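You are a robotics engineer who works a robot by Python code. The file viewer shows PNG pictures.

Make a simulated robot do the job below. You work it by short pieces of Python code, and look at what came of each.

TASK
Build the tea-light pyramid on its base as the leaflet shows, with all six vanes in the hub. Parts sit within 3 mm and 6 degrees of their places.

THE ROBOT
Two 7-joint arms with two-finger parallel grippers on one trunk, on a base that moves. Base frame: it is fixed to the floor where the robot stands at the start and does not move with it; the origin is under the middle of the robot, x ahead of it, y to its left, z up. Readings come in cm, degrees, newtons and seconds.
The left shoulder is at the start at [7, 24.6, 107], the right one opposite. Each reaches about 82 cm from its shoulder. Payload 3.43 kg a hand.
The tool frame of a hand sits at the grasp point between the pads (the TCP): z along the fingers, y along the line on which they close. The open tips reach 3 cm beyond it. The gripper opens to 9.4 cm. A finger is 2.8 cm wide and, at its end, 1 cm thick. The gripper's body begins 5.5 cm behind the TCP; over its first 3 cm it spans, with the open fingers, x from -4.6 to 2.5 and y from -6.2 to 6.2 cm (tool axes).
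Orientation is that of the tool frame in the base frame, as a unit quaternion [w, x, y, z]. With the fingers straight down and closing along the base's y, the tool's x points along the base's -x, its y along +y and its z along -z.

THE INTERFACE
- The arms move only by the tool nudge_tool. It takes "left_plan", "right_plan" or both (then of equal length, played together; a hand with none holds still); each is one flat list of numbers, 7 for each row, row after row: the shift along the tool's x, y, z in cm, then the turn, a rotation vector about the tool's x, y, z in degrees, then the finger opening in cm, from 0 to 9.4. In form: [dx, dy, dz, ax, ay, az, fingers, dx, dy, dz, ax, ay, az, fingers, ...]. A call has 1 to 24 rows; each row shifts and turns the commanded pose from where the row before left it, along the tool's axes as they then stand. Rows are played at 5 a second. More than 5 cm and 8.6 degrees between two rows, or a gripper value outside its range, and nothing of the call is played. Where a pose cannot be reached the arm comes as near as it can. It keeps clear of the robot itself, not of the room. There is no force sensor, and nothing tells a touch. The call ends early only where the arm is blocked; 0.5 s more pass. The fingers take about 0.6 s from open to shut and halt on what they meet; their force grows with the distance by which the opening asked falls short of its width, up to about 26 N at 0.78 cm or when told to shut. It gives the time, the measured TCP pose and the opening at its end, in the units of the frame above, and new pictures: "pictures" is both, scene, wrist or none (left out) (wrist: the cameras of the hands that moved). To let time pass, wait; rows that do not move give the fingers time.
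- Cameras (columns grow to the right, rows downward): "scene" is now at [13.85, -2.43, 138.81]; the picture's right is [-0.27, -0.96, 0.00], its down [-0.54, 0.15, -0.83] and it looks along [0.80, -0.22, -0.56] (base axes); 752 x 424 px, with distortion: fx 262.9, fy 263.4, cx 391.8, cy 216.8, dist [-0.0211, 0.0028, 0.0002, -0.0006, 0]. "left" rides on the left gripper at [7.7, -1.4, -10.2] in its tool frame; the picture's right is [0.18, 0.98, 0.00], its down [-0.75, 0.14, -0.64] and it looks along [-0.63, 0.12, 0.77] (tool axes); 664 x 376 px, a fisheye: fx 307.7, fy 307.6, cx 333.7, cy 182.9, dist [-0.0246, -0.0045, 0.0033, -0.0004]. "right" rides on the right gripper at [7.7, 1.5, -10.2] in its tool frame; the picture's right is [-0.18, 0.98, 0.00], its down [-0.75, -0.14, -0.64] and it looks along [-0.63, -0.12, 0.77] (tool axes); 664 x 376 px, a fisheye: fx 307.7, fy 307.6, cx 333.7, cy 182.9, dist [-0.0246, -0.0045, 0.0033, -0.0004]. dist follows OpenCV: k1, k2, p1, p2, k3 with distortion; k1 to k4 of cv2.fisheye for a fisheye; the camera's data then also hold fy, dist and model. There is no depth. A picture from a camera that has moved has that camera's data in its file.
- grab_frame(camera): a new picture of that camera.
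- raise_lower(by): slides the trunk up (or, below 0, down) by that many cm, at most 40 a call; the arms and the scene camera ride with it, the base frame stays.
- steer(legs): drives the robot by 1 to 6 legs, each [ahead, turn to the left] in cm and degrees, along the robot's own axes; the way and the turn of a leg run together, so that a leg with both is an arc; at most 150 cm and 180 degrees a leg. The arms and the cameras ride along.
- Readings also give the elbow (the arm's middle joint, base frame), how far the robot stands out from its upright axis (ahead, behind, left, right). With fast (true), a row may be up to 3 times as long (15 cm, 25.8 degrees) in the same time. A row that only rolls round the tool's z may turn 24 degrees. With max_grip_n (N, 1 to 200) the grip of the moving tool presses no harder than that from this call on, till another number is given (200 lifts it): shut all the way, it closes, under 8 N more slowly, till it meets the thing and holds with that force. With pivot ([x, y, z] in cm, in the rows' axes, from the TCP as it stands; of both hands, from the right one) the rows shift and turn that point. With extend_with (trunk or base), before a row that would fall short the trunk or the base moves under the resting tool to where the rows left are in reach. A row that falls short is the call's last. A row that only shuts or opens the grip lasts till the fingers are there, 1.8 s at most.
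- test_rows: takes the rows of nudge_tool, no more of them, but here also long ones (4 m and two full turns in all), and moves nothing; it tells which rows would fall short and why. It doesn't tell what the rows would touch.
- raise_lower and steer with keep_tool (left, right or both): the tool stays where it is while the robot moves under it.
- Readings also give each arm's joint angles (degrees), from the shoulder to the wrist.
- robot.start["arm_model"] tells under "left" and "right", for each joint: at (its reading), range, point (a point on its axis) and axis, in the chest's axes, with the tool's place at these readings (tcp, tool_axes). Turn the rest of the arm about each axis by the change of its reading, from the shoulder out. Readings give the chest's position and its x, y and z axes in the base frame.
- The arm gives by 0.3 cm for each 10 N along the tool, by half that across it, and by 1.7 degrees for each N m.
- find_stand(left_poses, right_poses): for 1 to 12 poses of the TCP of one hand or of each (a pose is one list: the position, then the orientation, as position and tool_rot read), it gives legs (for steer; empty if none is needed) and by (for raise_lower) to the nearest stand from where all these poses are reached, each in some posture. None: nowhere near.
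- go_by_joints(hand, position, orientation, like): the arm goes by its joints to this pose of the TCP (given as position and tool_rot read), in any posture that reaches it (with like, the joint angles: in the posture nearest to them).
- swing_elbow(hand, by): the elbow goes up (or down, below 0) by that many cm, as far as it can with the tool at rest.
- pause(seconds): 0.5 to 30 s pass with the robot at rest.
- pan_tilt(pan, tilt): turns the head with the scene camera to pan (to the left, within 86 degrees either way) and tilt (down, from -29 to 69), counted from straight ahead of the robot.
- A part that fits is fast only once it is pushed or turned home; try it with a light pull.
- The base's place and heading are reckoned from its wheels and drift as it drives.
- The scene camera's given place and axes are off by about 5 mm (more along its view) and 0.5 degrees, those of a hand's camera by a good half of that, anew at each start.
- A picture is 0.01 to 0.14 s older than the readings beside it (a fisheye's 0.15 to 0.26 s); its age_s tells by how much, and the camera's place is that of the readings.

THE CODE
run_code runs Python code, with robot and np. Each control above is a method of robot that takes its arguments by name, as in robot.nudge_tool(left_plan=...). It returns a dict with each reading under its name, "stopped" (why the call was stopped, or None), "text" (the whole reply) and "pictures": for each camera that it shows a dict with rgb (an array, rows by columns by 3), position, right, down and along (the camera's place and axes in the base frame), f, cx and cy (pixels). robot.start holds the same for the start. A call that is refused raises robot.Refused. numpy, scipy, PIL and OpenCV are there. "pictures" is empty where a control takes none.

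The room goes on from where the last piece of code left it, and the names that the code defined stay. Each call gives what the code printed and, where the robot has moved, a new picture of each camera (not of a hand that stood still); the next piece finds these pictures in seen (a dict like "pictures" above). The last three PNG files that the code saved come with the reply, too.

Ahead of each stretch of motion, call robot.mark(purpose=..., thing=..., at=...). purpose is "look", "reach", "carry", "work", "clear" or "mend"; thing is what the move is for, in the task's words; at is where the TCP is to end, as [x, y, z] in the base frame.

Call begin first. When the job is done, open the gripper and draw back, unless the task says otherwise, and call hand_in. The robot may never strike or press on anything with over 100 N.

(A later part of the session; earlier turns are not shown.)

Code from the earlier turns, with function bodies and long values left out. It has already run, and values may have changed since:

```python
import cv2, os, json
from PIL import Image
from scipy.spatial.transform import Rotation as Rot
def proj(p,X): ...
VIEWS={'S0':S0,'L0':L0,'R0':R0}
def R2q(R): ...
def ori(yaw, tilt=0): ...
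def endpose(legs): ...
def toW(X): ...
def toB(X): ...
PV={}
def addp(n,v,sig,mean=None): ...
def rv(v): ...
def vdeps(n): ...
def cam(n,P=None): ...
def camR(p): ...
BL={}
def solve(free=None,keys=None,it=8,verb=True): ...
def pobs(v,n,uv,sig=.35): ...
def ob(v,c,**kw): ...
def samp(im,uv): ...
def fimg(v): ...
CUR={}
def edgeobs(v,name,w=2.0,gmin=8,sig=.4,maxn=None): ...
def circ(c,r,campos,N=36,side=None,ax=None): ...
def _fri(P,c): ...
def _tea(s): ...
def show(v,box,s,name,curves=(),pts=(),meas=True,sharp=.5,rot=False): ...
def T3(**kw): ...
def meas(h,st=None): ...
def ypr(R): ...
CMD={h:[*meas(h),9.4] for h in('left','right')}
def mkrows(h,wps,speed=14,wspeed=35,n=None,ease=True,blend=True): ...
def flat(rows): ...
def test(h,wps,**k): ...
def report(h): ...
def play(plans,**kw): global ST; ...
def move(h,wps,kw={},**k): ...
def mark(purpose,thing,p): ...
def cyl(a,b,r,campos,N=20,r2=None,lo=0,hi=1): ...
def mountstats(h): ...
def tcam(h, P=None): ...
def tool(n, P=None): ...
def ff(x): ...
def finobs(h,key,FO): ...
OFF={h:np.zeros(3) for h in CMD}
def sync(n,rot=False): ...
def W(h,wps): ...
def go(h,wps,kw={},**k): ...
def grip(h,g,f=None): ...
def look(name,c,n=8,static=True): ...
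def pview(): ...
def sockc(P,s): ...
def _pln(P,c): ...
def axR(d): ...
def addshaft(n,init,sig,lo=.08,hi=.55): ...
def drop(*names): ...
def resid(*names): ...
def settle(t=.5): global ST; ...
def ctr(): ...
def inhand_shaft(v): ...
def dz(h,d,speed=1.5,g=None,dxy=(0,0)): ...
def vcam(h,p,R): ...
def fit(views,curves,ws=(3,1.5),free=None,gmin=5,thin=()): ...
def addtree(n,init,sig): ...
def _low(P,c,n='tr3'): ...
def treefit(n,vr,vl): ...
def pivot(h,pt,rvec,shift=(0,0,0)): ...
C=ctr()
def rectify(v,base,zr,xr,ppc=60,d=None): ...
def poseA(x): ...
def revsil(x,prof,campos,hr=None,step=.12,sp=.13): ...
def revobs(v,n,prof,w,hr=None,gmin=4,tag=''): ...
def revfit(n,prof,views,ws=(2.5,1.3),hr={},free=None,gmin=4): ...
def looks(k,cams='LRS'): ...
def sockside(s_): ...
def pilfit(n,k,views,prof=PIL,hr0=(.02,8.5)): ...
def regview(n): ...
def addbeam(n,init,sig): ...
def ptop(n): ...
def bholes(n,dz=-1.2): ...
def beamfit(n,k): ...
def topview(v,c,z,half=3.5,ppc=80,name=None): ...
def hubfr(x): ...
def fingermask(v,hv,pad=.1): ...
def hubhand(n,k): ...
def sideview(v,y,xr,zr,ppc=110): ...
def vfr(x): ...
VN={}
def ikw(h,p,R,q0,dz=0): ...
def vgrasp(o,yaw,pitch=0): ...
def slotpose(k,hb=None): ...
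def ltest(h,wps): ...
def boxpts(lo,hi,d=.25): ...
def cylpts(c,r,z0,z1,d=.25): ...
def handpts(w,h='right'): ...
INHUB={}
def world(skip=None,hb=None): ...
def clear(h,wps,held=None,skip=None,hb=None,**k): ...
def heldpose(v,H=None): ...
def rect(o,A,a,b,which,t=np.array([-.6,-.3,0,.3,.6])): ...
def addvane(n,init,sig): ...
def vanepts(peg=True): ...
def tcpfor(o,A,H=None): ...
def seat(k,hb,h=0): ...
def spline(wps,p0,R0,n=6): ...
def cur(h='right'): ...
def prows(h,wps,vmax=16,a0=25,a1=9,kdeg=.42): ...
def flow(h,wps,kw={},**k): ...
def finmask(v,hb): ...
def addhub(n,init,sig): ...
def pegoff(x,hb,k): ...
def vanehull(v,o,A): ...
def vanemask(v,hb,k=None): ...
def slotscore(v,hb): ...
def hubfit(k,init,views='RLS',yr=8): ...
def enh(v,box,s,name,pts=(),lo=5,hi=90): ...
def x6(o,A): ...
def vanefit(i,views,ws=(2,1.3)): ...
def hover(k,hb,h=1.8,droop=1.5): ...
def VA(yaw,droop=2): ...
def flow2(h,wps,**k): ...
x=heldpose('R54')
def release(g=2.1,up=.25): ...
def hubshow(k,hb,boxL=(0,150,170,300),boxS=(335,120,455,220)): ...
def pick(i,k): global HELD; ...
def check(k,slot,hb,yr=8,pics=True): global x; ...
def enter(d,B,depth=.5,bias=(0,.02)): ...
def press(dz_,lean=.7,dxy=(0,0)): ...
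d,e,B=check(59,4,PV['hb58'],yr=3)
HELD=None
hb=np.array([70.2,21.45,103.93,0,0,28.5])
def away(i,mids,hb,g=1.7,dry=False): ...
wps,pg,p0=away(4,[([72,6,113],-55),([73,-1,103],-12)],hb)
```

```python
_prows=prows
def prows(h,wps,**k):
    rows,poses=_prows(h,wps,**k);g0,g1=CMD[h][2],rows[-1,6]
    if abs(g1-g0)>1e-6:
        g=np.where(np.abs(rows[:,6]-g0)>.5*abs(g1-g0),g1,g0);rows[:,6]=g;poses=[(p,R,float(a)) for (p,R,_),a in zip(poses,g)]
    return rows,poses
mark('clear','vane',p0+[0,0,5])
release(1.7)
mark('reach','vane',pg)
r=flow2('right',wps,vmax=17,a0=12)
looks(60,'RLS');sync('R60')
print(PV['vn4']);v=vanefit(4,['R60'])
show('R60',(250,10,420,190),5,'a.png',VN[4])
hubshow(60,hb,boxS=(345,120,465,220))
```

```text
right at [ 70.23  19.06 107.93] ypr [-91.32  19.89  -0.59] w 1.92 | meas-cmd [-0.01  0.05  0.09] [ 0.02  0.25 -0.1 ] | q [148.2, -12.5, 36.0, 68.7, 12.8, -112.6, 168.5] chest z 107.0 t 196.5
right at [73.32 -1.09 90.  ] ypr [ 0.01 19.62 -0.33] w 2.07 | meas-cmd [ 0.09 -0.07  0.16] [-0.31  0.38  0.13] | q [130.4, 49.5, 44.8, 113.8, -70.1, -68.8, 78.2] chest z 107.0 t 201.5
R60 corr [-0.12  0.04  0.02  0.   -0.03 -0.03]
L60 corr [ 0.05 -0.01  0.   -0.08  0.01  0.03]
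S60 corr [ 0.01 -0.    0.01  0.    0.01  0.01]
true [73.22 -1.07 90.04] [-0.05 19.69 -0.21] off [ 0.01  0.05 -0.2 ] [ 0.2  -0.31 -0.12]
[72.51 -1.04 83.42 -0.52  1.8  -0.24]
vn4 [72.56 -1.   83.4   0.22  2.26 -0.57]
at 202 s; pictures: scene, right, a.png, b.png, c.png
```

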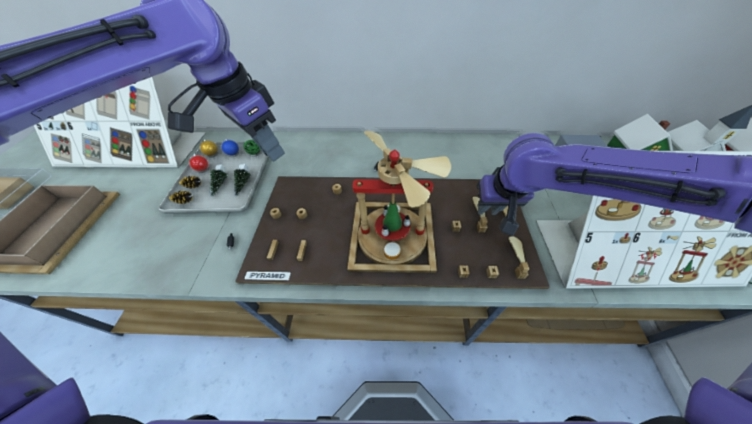

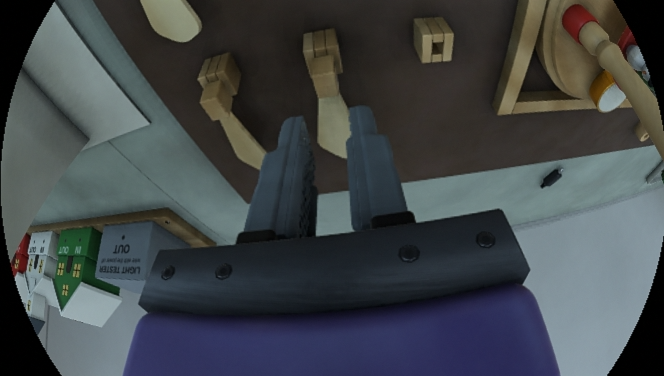

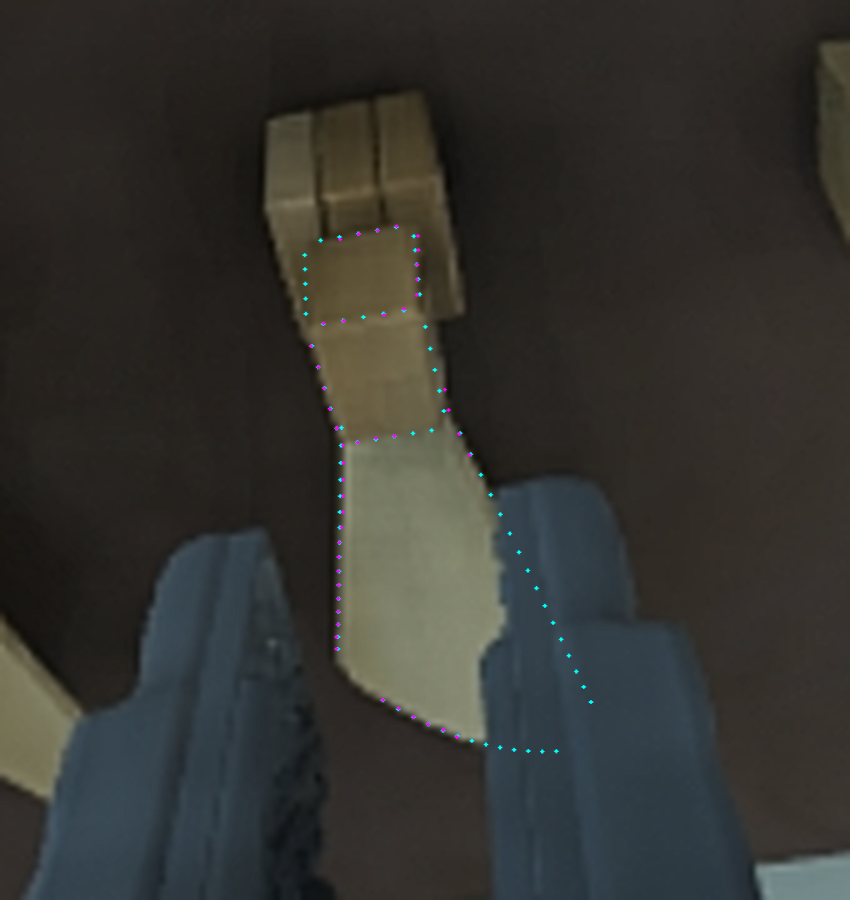

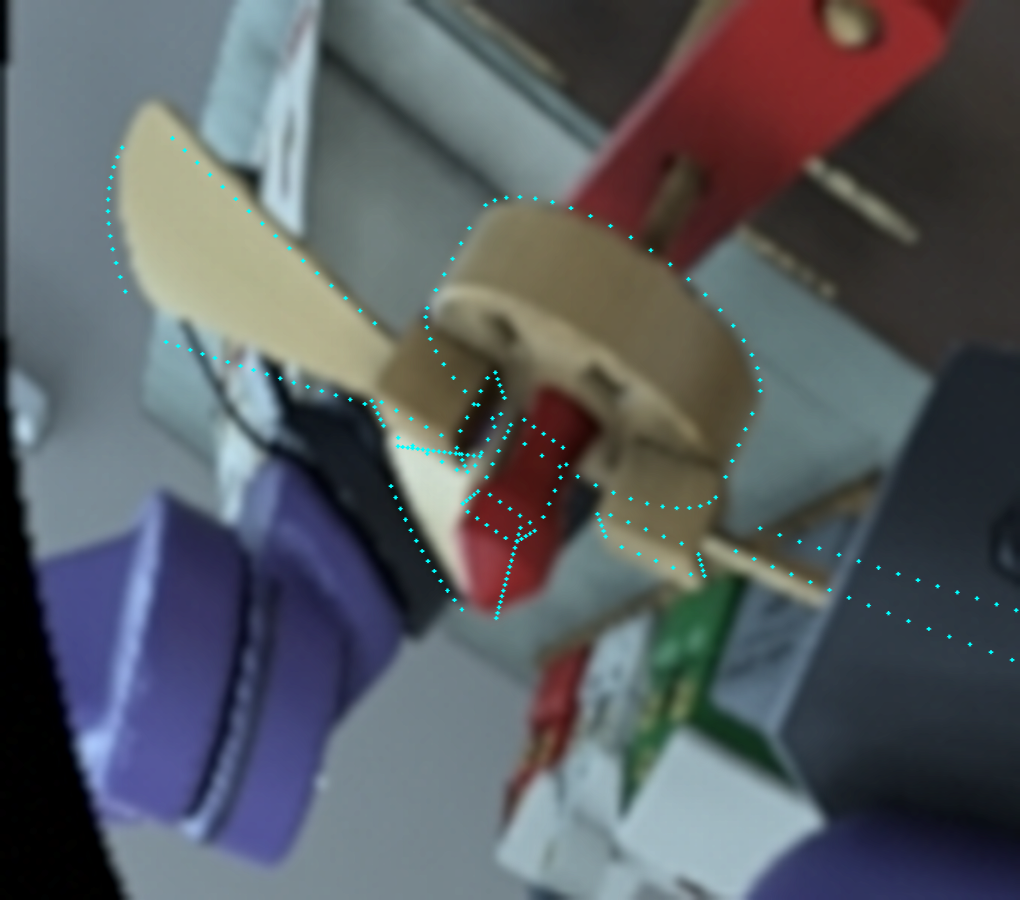

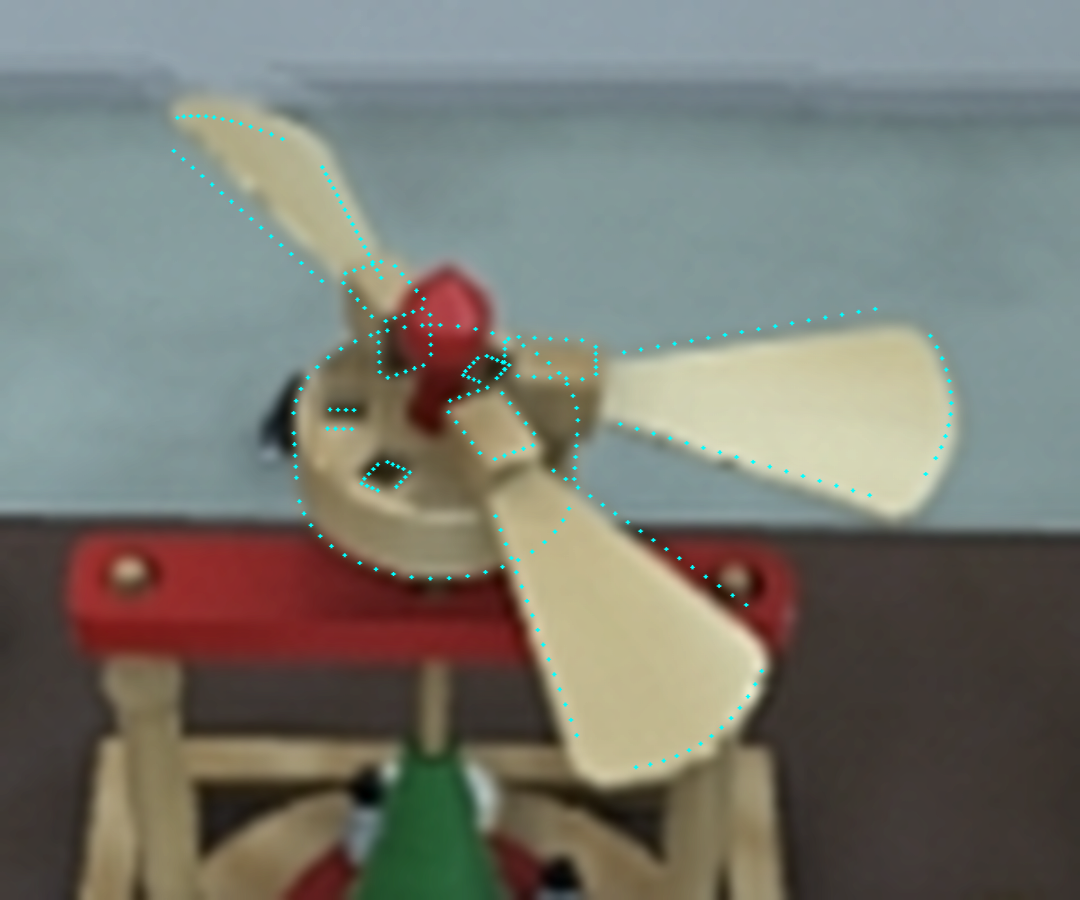

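```python
addp('fnl',[.62,.47,1.55,.87,2.55,.17,3.7],[.1,.1,.3,.1,.3,.1,.2])
def addfin(n):
    def f(P,c):
        o,A=hubfr(P[n]);s=P['fnl'];cl=A.T@(c-o);a0=np.arctan2(cl[1],cl[0]);D=np.hypot(cl[0],cl[1]);prof=[(s[0],0),(s[1],s[2]),(s[3],s[4]),(s[5],s[6])];L=[];T=[];V=[];ph=[]
        for (r0,z0),(r1,z1) in zip(prof[:-1],prof[1:]):
            k=(r1-r0)/(z1-z0);cs=(r0+k*(cl[2]-z0))/D;a=np.arccos(np.clip(cs,-1,1));ph.append(a)
            for sg in(1,-1):
                e=np.array([np.cos(a0+sg*a),np.sin(a0+sg*a),0])
                for u in(.2,.4,.6,.8): L.append(e*(r0+(r1-r0)*u)+[0,0,z0+(z1-z0)*u]);T.append(e*k+[0,0,1]);V.append(abs(cs)<.95 and not(z0==0 and u>.5 and cl[2]>.7*D) and not(z0==s[2] and u<.5 and cl[2]>.5*D))
        for r_,z_,lo,hi in((s[0],0,0,ph[0]*.9),(s[3],s[4],ph[1],ph[2])):
            for sg in(1,-1):
                for u in np.linspace(.08,.92,6):
                    a=a0+sg*(lo+(hi-lo)*u);L.append([r_*np.cos(a),r_*np.sin(a),z_]);T.append([-np.sin(a),np.cos(a),0]);V.append(hi-lo>.4)
        return np.array(L)@A.T+o,np.array(T)@A.T,np.array(V)
    CUR[n+'f']=([n,'fnl'],f);return n+'f'
def handmask(v,k):
    m=fingermask(v,'R%d'%k)
    if v[0]!='R':
        p,R=tool('R%d'%k)
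        for b in([(-4.7,2.7),(-5.4,5.4),(-11.5,-5.3)],[(-5.5,5.5),(-5.5,5.5),(-24,-11.5)],[(5.5,10.5),(-2.2,3.7),(-14,-8.5)]):
            X=np.array([[a,c_,d] for a in b[0] for c_ in b[1] for d in b[2]])@R.T+p
            if np.linalg.norm(X.mean(0)-cam(v)['position'])<np.linalg.norm(np.array([*C[:2],105])-cam(v)['position'])+3: m.append(cv2.convexHull(proj(cam(v),X).astype(np.float32))[:,0])
    return m
fv=[('R45','hb45'),('R46','hb46'),('L45','hb45'),('L46','hb46'),('R49','hb49'),('R52','hb52'),('R53','hb53')]
for w in(3,2,1.2):
    for v,n in fv:
        keep=VIEWS[v]['mask'];VIEWS[v]['mask']=fingermask(v,'R'+v[1:]) if v[0]=='L' else [];edgeobs(v,addfin(n),w,gmin=5);VIEWS[v]['mask']=keep
    SD=solve(free=['fnl'],verb=False)
print(PV['fnl'],SD)
a=show('R45',(280,25,360,115),6,None,['hb45f']);b=show('R52',(280,25,360,115),6,None,['hb52f']);Image.fromarray(np.hstack([a,b])).save('a.png')
show('L45',(65,205,115,260),12,'b.png',['hb45f'])
```

```text
[0.69 0.43 0.97 0.9  2.72 0.16 3.66] {'fnl': array([0.  , 0.02, 0.06, 0.  , 0.01, 0.08, 0.11])}
at 202 s; pictures: a.png, b.png
```

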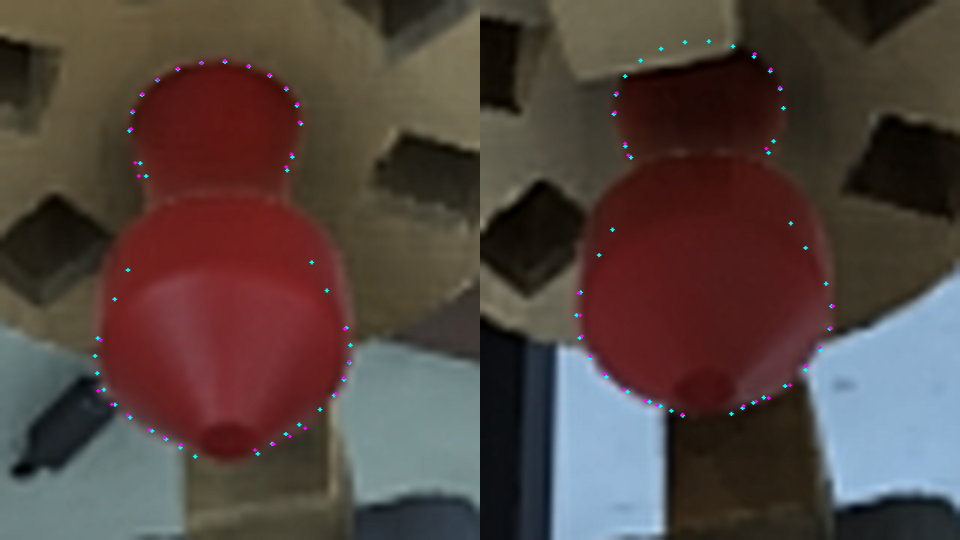

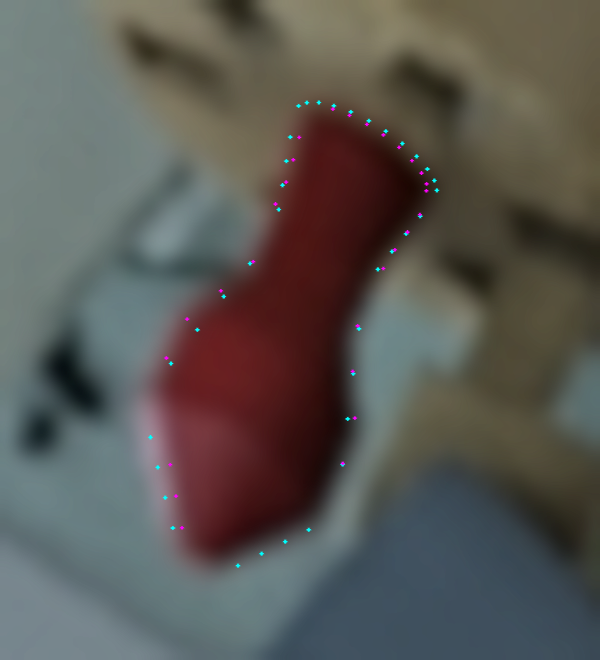

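```python
drop(*[n+'f' for _,n in fv])
addp('fnl',[.69,.46,1.6,.8,2.05,.9,2.7,.2,3.7],[.1,.1,.2,.1,.2,.1,.2,.05,.1])
def addfin(n):
    def f(P,c):
        o,A=hubfr(P[n]);s=P['fnl'];cl=A.T@(c-o);a0=np.arctan2(cl[1],cl[0]);D=np.hypot(cl[0],cl[1]);prof=[(s[0],0),(s[1],s[2]),(s[3],s[4]),(s[5],s[6]),(s[7],s[8])];L=[];T=[];V=[];ph=[]
        steep=cl[2]>.6*D
        for j,((r0,z0),(r1,z1)) in enumerate(zip(prof[:-1],prof[1:])):
            k=(r1-r0)/(z1-z0);cs=(r0+k*(cl[2]-z0))/D;a=np.arccos(np.clip(cs,-1,1));ph.append(a)
            for sg in(1,-1):
                e=np.array([np.cos(a0+sg*a),np.sin(a0+sg*a),0])
                for u in(.2,.4,.6,.8): L.append(e*(r0+(r1-r0)*u)+[0,0,z0+(z1-z0)*u]);T.append(e*k+[0,0,1]);V.append(abs(cs)<.95 and not(steep and(j==1 or(j==0 and u>.7))))
        for r_,z_,lo,hi in((s[0],0,0,ph[0]*.9),(s[3],s[4],max(ph[1],.9),ph[2]),(s[5],s[6],ph[2],ph[3])):
            for sg in(1,-1):
                for u in np.linspace(.1,.9,5):
                    a=a0+sg*(lo+(hi-lo)*u);L.append([r_*np.cos(a),r_*np.sin(a),z_]);T.append([-np.sin(a),np.cos(a),0]);V.append(hi-lo>.4)
        return np.array(L)@A.T+o,np.array(T)@A.T,np.array(V)
    CUR[n+'f']=([n,'fnl'],f);return n+'f'
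for w in(2.5,1.5,1.2):
    for v,n in fv:
        keep=VIEWS[v]['mask'];VIEWS[v]['mask']=fingermask(v,'R'+v[1:]) if v[0]=='L' else [];edgeobs(v,addfin(n),w,gmin=5);VIEWS[v]['mask']=keep
    SD=solve(free=['fnl'],verb=False)
print(PV['fnl'])
a=show('R45',(280,25,360,115),6,None,['hb45f']);b=show('R52',(280,25,360,115),6,None,['hb52f']);Image.fromarray(np.hstack([a,b])).save('a.png')
def tie(n,hn,j,sig=(.02,.02,.04,1.2,1.2,1.2)):
    def f(P):
        o,A=vfr(P[n]);o0,B=seat(j,P[hn],.19);return np.r_[B.T@(o-o0),Rot.from_matrix(B.T@A).as_rotvec(degrees=True)-[0,2,0]]/np.array(sig)
    BL[('tie',n)]=([n,hn],f,None)
def rotor(k,init,views='RLS',held=True,verb=True):
    n='hb%d'%k;Rk='R%d'%k;vs=[c+str(k) for c in views];init=np.array(init,float)
    ch=addhub(n,init,[.15,.15,.03,2,2,10]);drop(*ch,*[n+'m%d'%j for j in range(6)]);fn=addfin(n);free=[n];VC_={}
    for j in INHUB:
        o,A=seat(j,init,.19);nm='w%d_%d'%(k,j);VC_[j]=addvane(nm,x6(o,A@rv([0,2,0])),[1,1,1,20,20,20])[:-1];drop(*VC_[j]);tie(nm,n,j);free.append(nm)
    hv=None
    if held and HELD is not None:
        hv='va%d'%k;VC_['h']=addvane(hv,heldpose(Rk),[1,1,1,20,20,20]);drop(*VC_['h']);H=HELD
        def f(P):
            p,R=tool(Rk,P);o,A=vfr(P[hv]);return np.r_[(R.T@(o-p)-H[0])/[.04,.03,.04],Rot.from_matrix((R@H[1]).T@A).as_rotvec(degrees=True)/[.5,.6,.5]]
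        BL[('tie',hv)]=([hv]+vdeps(Rk),f,None);free.append(hv)
    if 'R' in views: free.append('v_'+Rk)
    def obs(v,ws,slots):
        c=cam(v)['position'];hm=handmask(v,k) if Rk in VIEWS else [];fm=finmask(v,PV[n]);oc=PV[n][:3];hull={};dist={}
        for j in VC_:
            o,A=vfr(PV[hv if j=='h' else 'w%d_%d'%(k,j)]);hull[j]=vanehull(v,o,A);dist[j]=np.linalg.norm(o+A@[.4,0,.7]-c)
        dfin=np.linalg.norm(oc+[0,0,.7]-c);allv=[p for j in hull for p in hull[j]]
        VIEWS[v]['mask']=hm+fm+allv
        for c_ in ch[:3]: edgeobs(v,c_,ws,gmin=5)
        if slots and v[0]=='R':
            for j in range(6):
                if j not in INHUB: edgeobs(v,n+'_%d'%j,min(ws,1.2),gmin=4);edgeobs(v,n+'m%d'%j,1,gmin=2.5)
        VIEWS[v]['mask']=(hm if v[0]!='R' else [])+[p for j in hull if dist[j]<dfin for p in hull[j]];edgeobs(v,fn,ws,gmin=5)
        for j in VC_:
            VIEWS[v]['mask']=hm+(fm if dist[j]>dfin-.3 else [])+[p for i in hull if i!=j and dist[i]<dist[j]+.3 for p in hull[i]]
            for c_ in VC_[j]:
                if c_[-1] in 'bp': edgeobs(v,c_,ws*1.3,gmin=5)
                elif v[0]=='R' or(c_[-1]=='g' and v[0]=='L'): edgeobs(v,c_,ws,gmin=4)
    for ws,sl in((3,False),(2,False),(1.4,True),(1.1,True)):
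        for v in vs: obs(v,ws*(.7 if v[0]=='S' and ws>1.5 else 1),sl)
        SD=solve(free=free,verb=False,it=4)
    if verb: print(n,PV[n],'sd',SD[n],'vR',PV.get('v_'+Rk))
    return ch[:3]+[fn]+[c_ for j in VC_ for c_ in VC_[j] if j=='h' or c_[-1]!='g']+[n+'_%d'%j for j in range(6) if j not in INHUB]
import time;t0=time.time()
cs=rotor(60,[70.2,21.42,103.93,2,-1,28],'LS');print(time.time()-t0)
show('L60',(0,150,170,300),6,'b.png',cs);show('S60',(345,120,465,220),9,'c.png',cs)
```

```text
[0.69 0.45 1.46 0.85 1.89 0.89 2.76 0.17 3.61]
hb60 [ 70.23  21.35 103.93   2.32  -0.97  27.36] sd [0.01 0.02 0.02 0.49 0.35 0.53] vR [-0.12  0.04  0.02  0.   -0.03 -0.03]
1.9128220081329346
at 202 s; pictures: a.png, b.png, c.png
```

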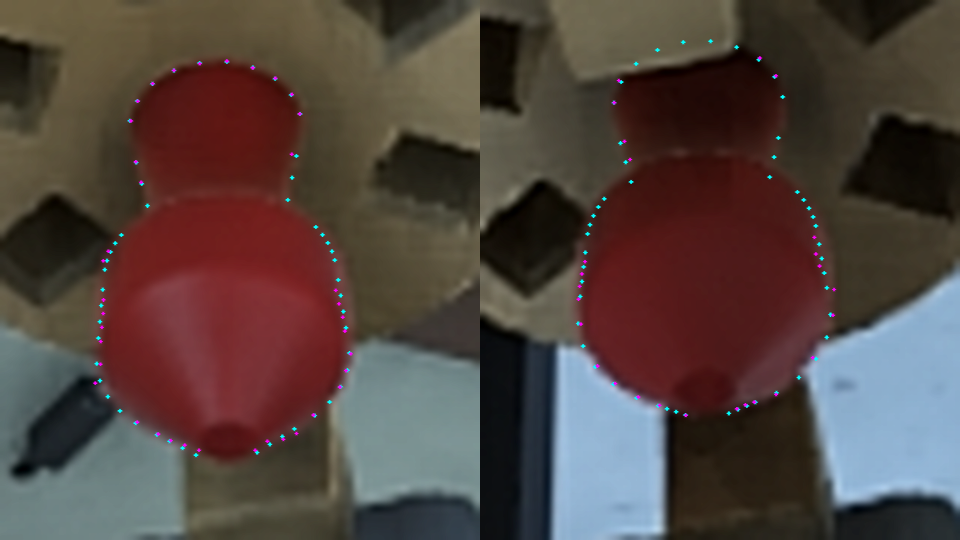

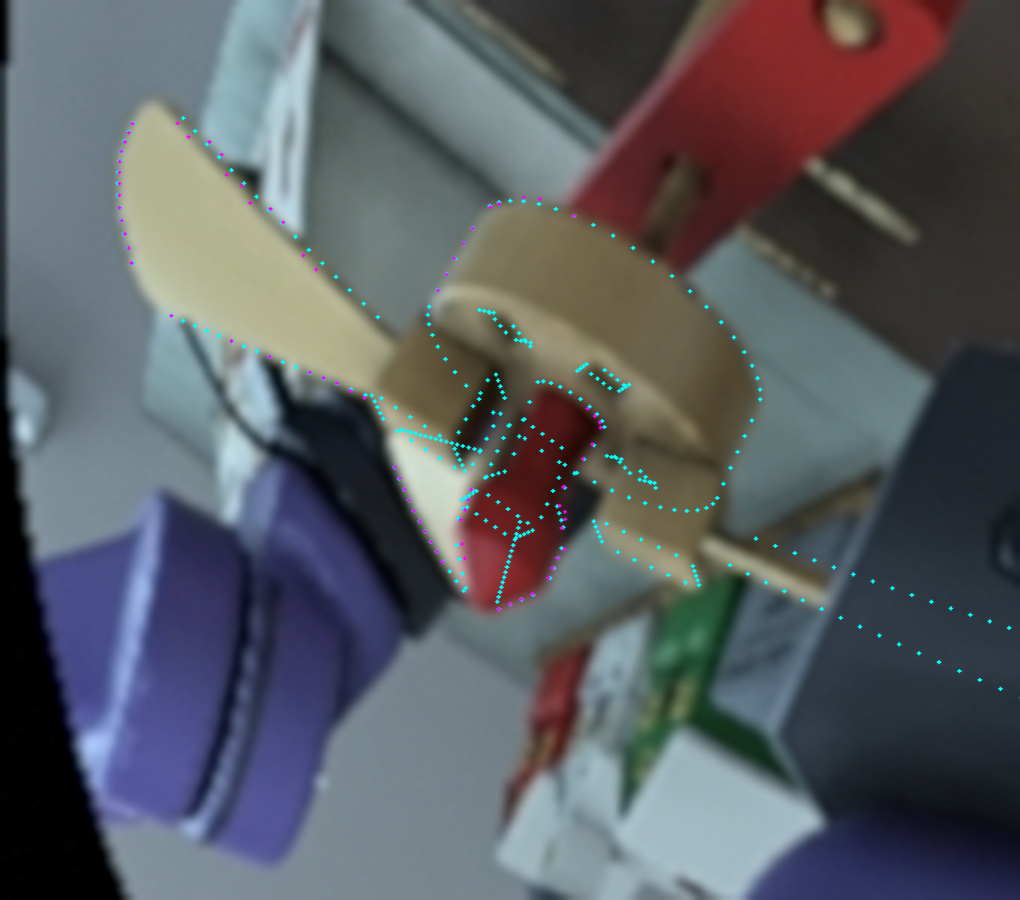

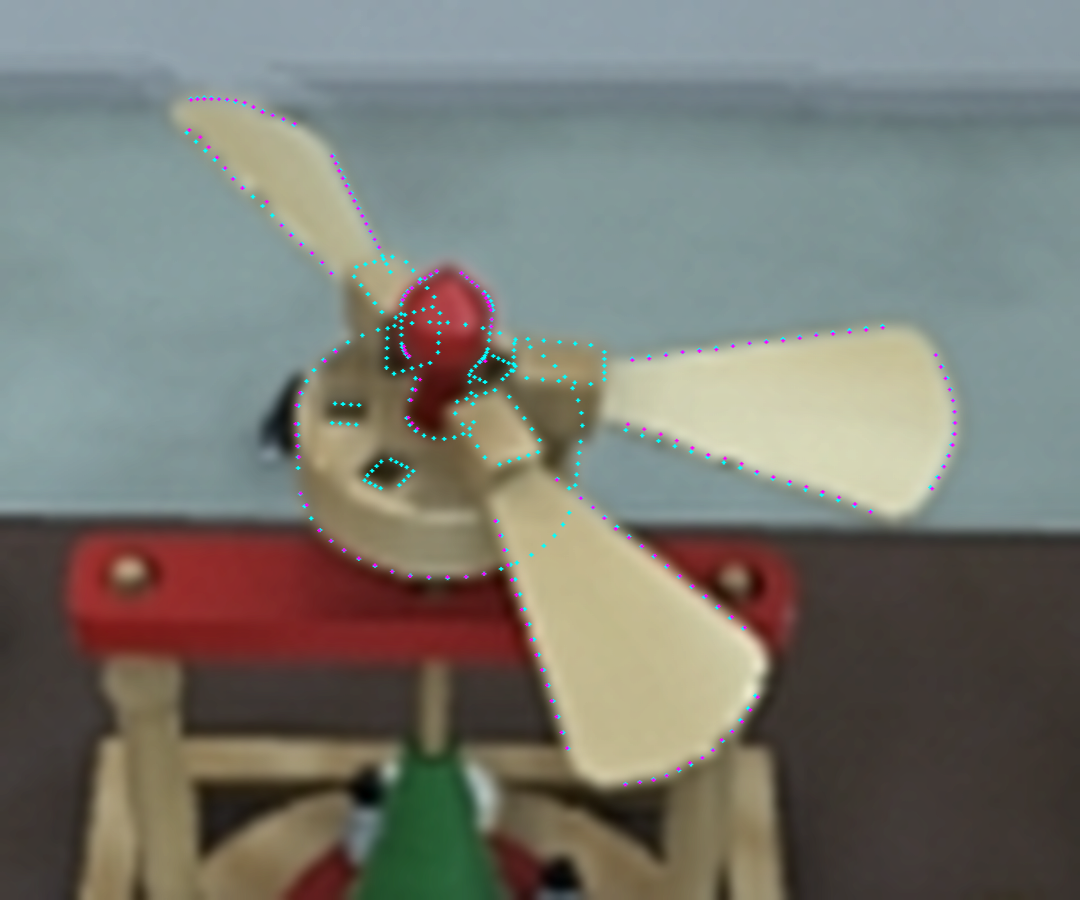

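```python
OFF['right'][1]=.02
pick(4,61)
hb=PV['hb60'].copy()
def plan_carry(i,slot,hb,mids,droop=1.2):
    oh,Ah,yw=hover(slot,hb,droop=droop);rad=rv([0,0,yw])[:,0];print(oh,yw)
    o=PV['vn%d'%i][:3]
    wps=[(*tcpfor(o+[.1,0,4],VA(-.5)),None)]+[(*tcpfor(p,VA(y)),None) for p,y in mids]+[(*tcpfor(oh+rad*.9+[0,0,4.6],VA(yw)),None),(*tcpfor(oh+rad*.6+[0,0,1.8],Ah),None),(*tcpfor(oh+rad*.05,Ah),None)]
    wps=spline(wps,*cur())
    clear('right',W('right',wps),held=HELD,hb=hb)
    rows,poses=prows('right',W('right',wps),vmax=17,a0=12);print(len(rows),np.linalg.norm(rows[:,3:6],axis=1).max())
    print(ltest('right',[poses[i][:2] for i in range(1,len(poses),2)]+[poses[-1][:2],(poses[-1][0]-[0,0,2.1],poses[-1][1])]))
    return wps,tcpfor(oh-[0,0,1.7],Ah)[0]
wps,pt=plan_carry(4,1,hb,[([72.5,0,100],5),([72,5,111.5],30),([71,17,112],70)])
```

```text
right at [73.25 -0.85 87.54] ypr [-0.59 20.09 -0.27] w 1.13 | meas-cmd [-0.01  0.14  0.24] [-0.26 -0.09 -0.11] | q [126.6, 49.3, 44.5, 114.1, -75.7, -66.0, 80.8] chest z 107.22 t 204.2
R61 corr [-0.06 -0.1  -0.09  0.03 -0.   -0.05]
true [73.2  -0.95 87.45] [-0.7  20.12 -0.19] off [ 0.06 -0.04 -0.15] [0.18 0.11 0.19]
vn4 [72.56 -0.99 83.4   0.34  2.27 -0.72]
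held [ 1.99 -0.03  3.59]
[ 70.31  23.15 105.81] 87.37805842662881
clearances: {'hand-vn5': (3.98, 0), 'vane-vn5': (2.85, 1), 'vane-finial': (0.55, 69), 'hand-finial': (1.26, 69), 'vane-in0': (0.54, 69), 'vane-hub': (0.58, 69), 'vane-in3': (1.92, 69), 'hand-in0': (1.27, 69), 'vane-in4': (2.86, 69), 'hand-in3': (2.73, 69), 'hand-hub': (2.53, 69), 'vane-frame': (2.87, 69), 'hand-in4': (3.87, 69)}
25 7.799631346831589
every row is in reach
at 205 s; pictures: scene, right, a.png
```

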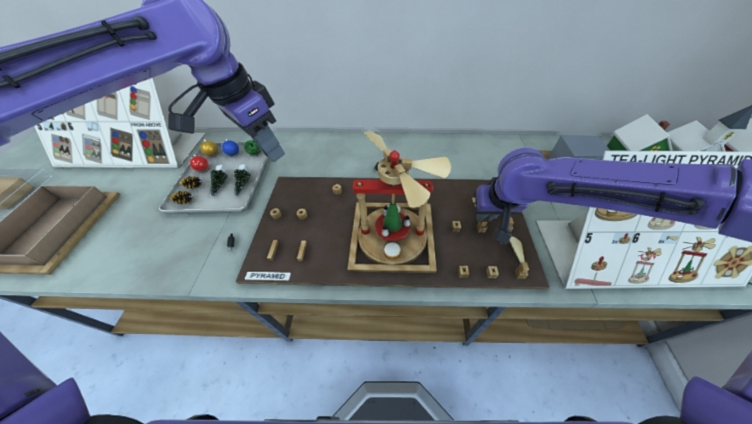

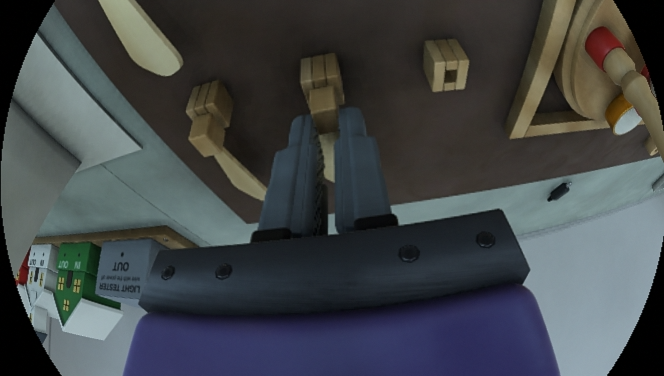

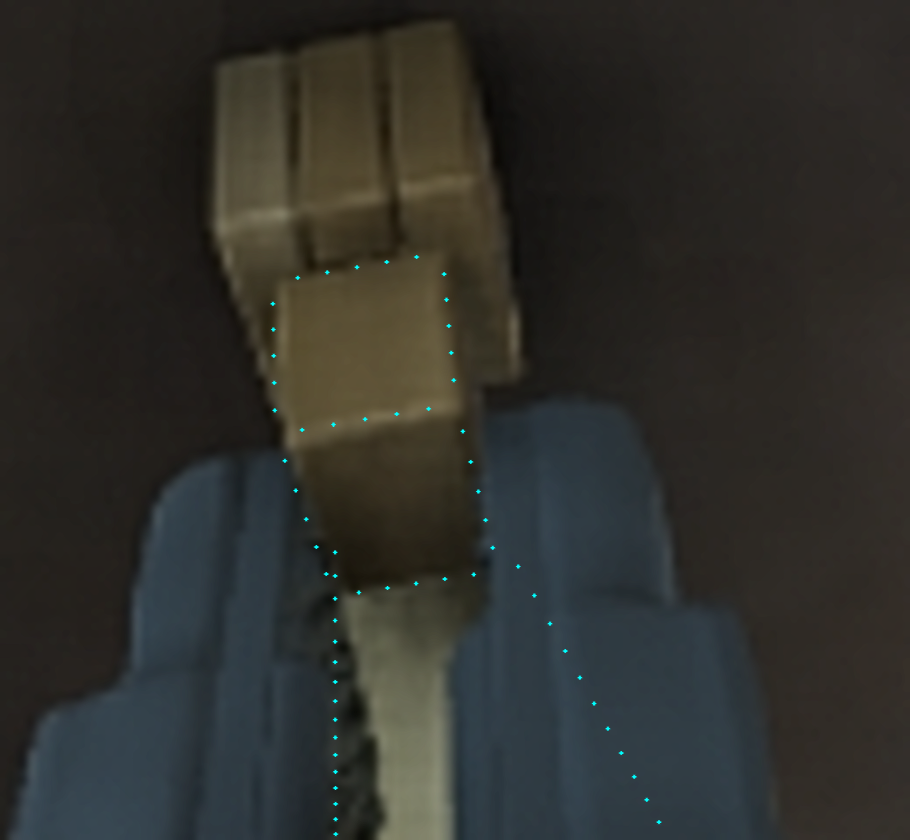

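```python
HELD=(np.array([HELD[0][0],.035,HELD[0][2]]),HELD[1])
wps,pt=plan_carry(4,1,hb,[([72.5,0,100],5),([72,5,111.5],30),([71,17,112],70)])
mark('carry','vane',pt)
OFF['right']=np.array([.03,0,-.04])
r=flow2('right',wps,vmax=18,a0=13)
def check(k,slot,hb,pics=True):
    global x
    looks(k,'RLS');sync('R%d'%k)
    cs=rotor(k,hb);x=PV['va%d'%k];print('vane',x);o_=pegoff(x,PV['hb%d'%k],slot)
    if pics:
        show('R%d'%k,(245,0,395,150),6,'a.png',cs)
        show('L%d'%k,(30,170,160,300),7,'b.png',cs)
        show('S%d'%k,(345,120,445,205),9,'c.png',cs)
    return o_
d,e,B=check(62,1,hb)
```

```text
[ 70.31  23.15 105.81] 87.37805842662881
clearances: {'hand-vn5': (3.97, 0), 'vane-vn5': (2.89, 1), 'vane-finial': (0.55, 69), 'hand-finial': (1.25, 69), 'vane-in0': (0.54, 69), 'vane-hub': (0.58, 69), 'vane-in3': (1.92, 69), 'hand-in0': (1.26, 69), 'vane-in4': (2.86, 69), 'hand-in3': (2.73, 69), 'hand-hub': (2.53, 69), 'vane-frame': (2.87, 69), 'hand-in4': (3.87, 69)}
25 7.800453306133236
every row is in reach
right at [ 70.26  23.94 109.95] ypr [87.35 21.06 -0.33] w 1.13 | meas-cmd [-0.1   0.18  0.12] [-0.12  0.22 -0.1 ] | q [121.3, 20.9, 82.9, 81.8, -24.3, -94.8, 2.7] chest z 107.21 t 209.9
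R62 corr [ 0.01 -0.07  0.07  0.04  0.02  0.07]
L62 corr [ 0.06 -0.01 -0.02 -0.05 -0.04  0.05]
S62 corr [-0.02  0.   -0.01  0.   -0.03  0.  ]
true [ 70.27  23.87 110.02] [87.44 21.12 -0.3 ] off [ 0.1  -0.12 -0.19] [ 0.06 -0.24  0.01]
hb62 [ 70.26  21.38 103.94   2.02  -1.33  27.52] sd [0.01 0.02 0.01 0.24 0.14 0.22] vR [-0.   -0.18  0.07  0.11  0.04  0.03]
vane [ 70.25  23.23 106.03   0.48   1.22  87.29]
peg tip rel slot (rad,tan,z) [0.03 0.07 0.82] rot [ 1.72  3.29 -0.23]
at 210 s; pictures: scene, right, a.png, b.png, c.png
```

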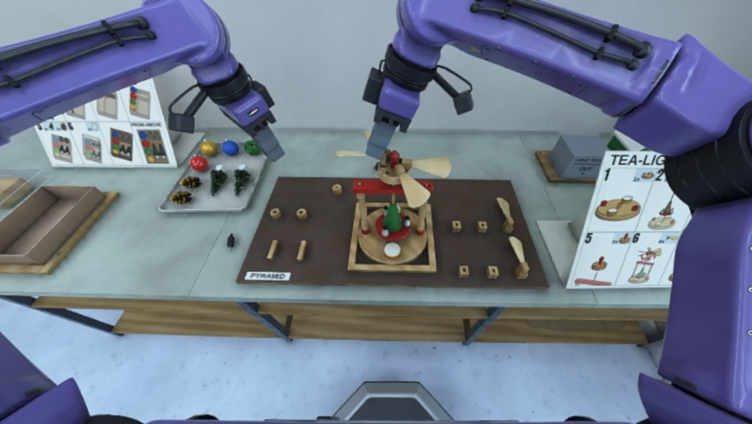

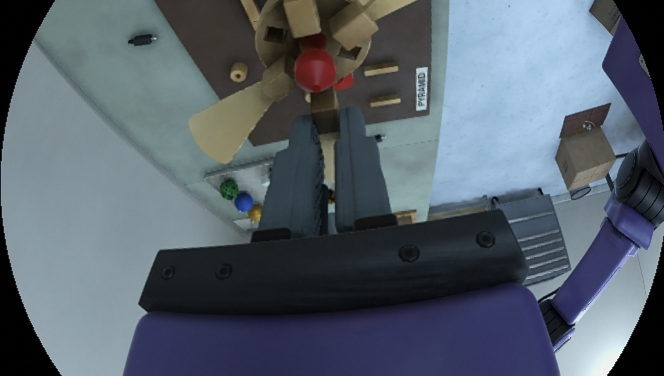

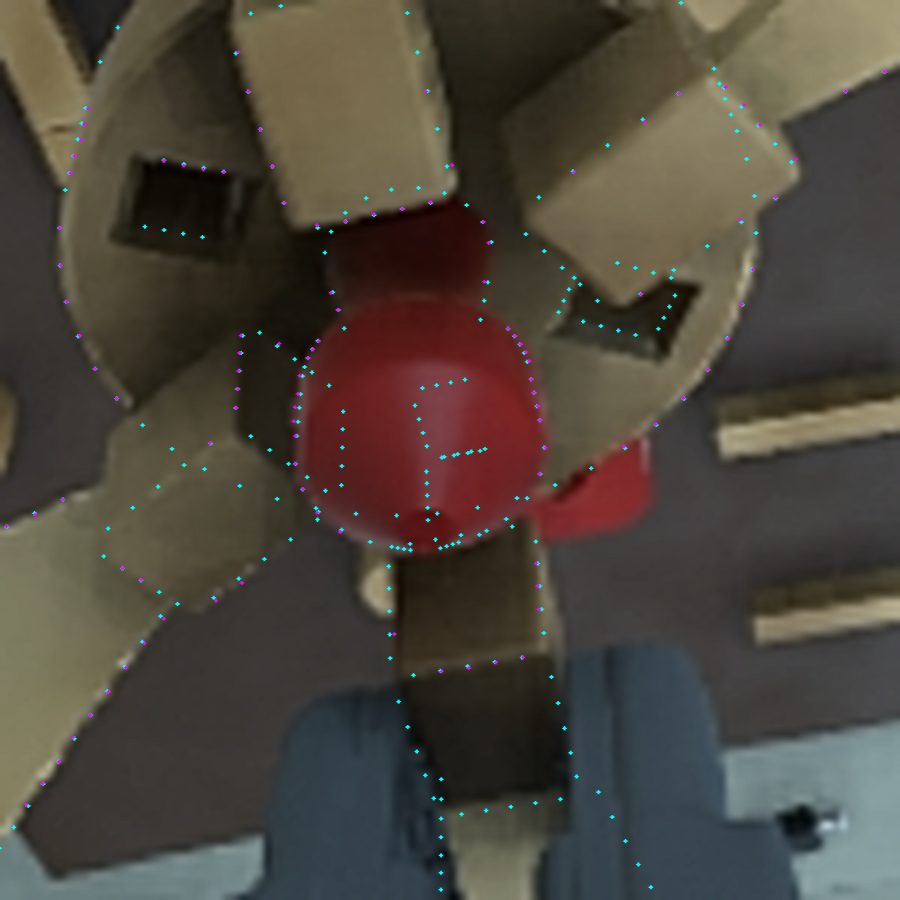

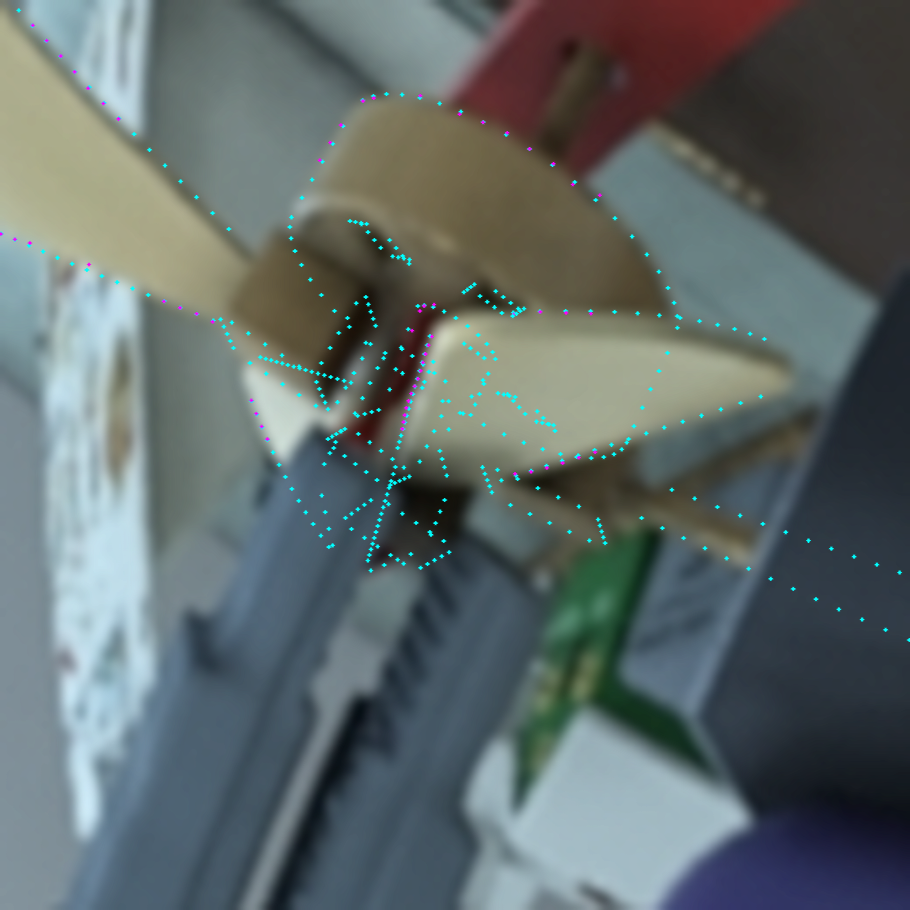

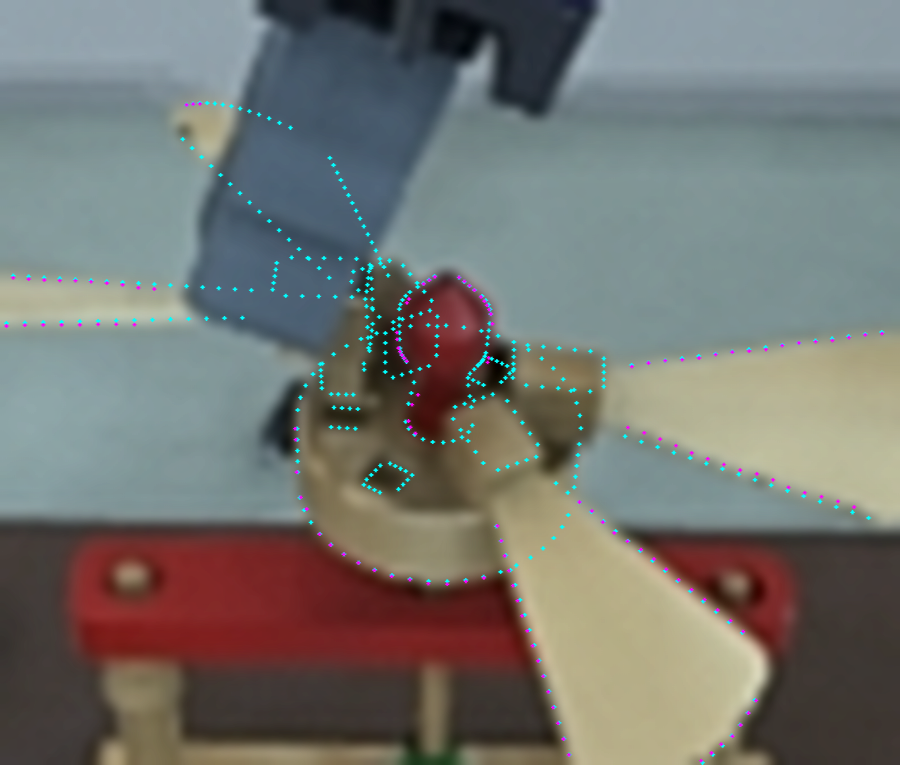

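```python
def enter(k,slot,depth=.5,out=0.):
    o,A=vfr(PV['va%d'%k]);tip=o+A@[.1,0,-1.2];oh,B=hubfr(PV['hb%d'%k]);B=B@rv([0,0,60*slot]);s=oh+B@[PV['slt'][0]+out,0,0]
    sh=s-tip;h=-sh[2];sh[2]=0;print('shift',sh,'height',h);p=CMD['right'][0].copy()
    return move('right',[(p+sh+[0,0,-min(.4,h-.2)],None,None),(p+sh+[0,0,-h-depth],None,None)],speed=1.8)
r=enter(62,1,out=.02)
d,e,B=check(63,1,PV['hb62'])
```

```text
shift [0.09 0.02 0.  ] height 0.817225160364103
right at [ 70.36  23.78 108.57] ypr [87.26 21.16 -0.38] w 1.13 | meas-cmd [-0.1   0.01  0.06] [-0.02  0.17 -0.2 ] | q [120.4, 21.2, 82.2, 82.8, -25.9, -92.9, 1.9] chest z 107.21 t 211.9
R63 corr [-0.04 -0.04  0.08  0.02  0.08  0.1 ]
L63 corr [ 0.06 -0.01 -0.02 -0.05 -0.04  0.04]
S63 corr [-0.01  0.01 -0.01 -0.   -0.02  0.  ]
true [ 70.36  23.85 108.68] [87.39 21.2  -0.31] off [ 0.1  -0.08 -0.17] [-0.02 -0.22  0.05]
hb63 [ 70.27  21.44 103.95   1.59  -0.7   27.13] sd [0.01 0.02 0.01 0.21 0.14 0.22] vR [-0.04 -0.07  0.08  0.04  0.09  0.1 ]
vane [ 70.33  23.26 104.64   0.34   1.19  86.89]
peg tip rel slot (rad,tan,z) [-0.04  0.04 -0.56] rot [ 0.96  2.81 -0.24]
at 212 s; pictures: scene, right, a.png, b.png, c.png
```

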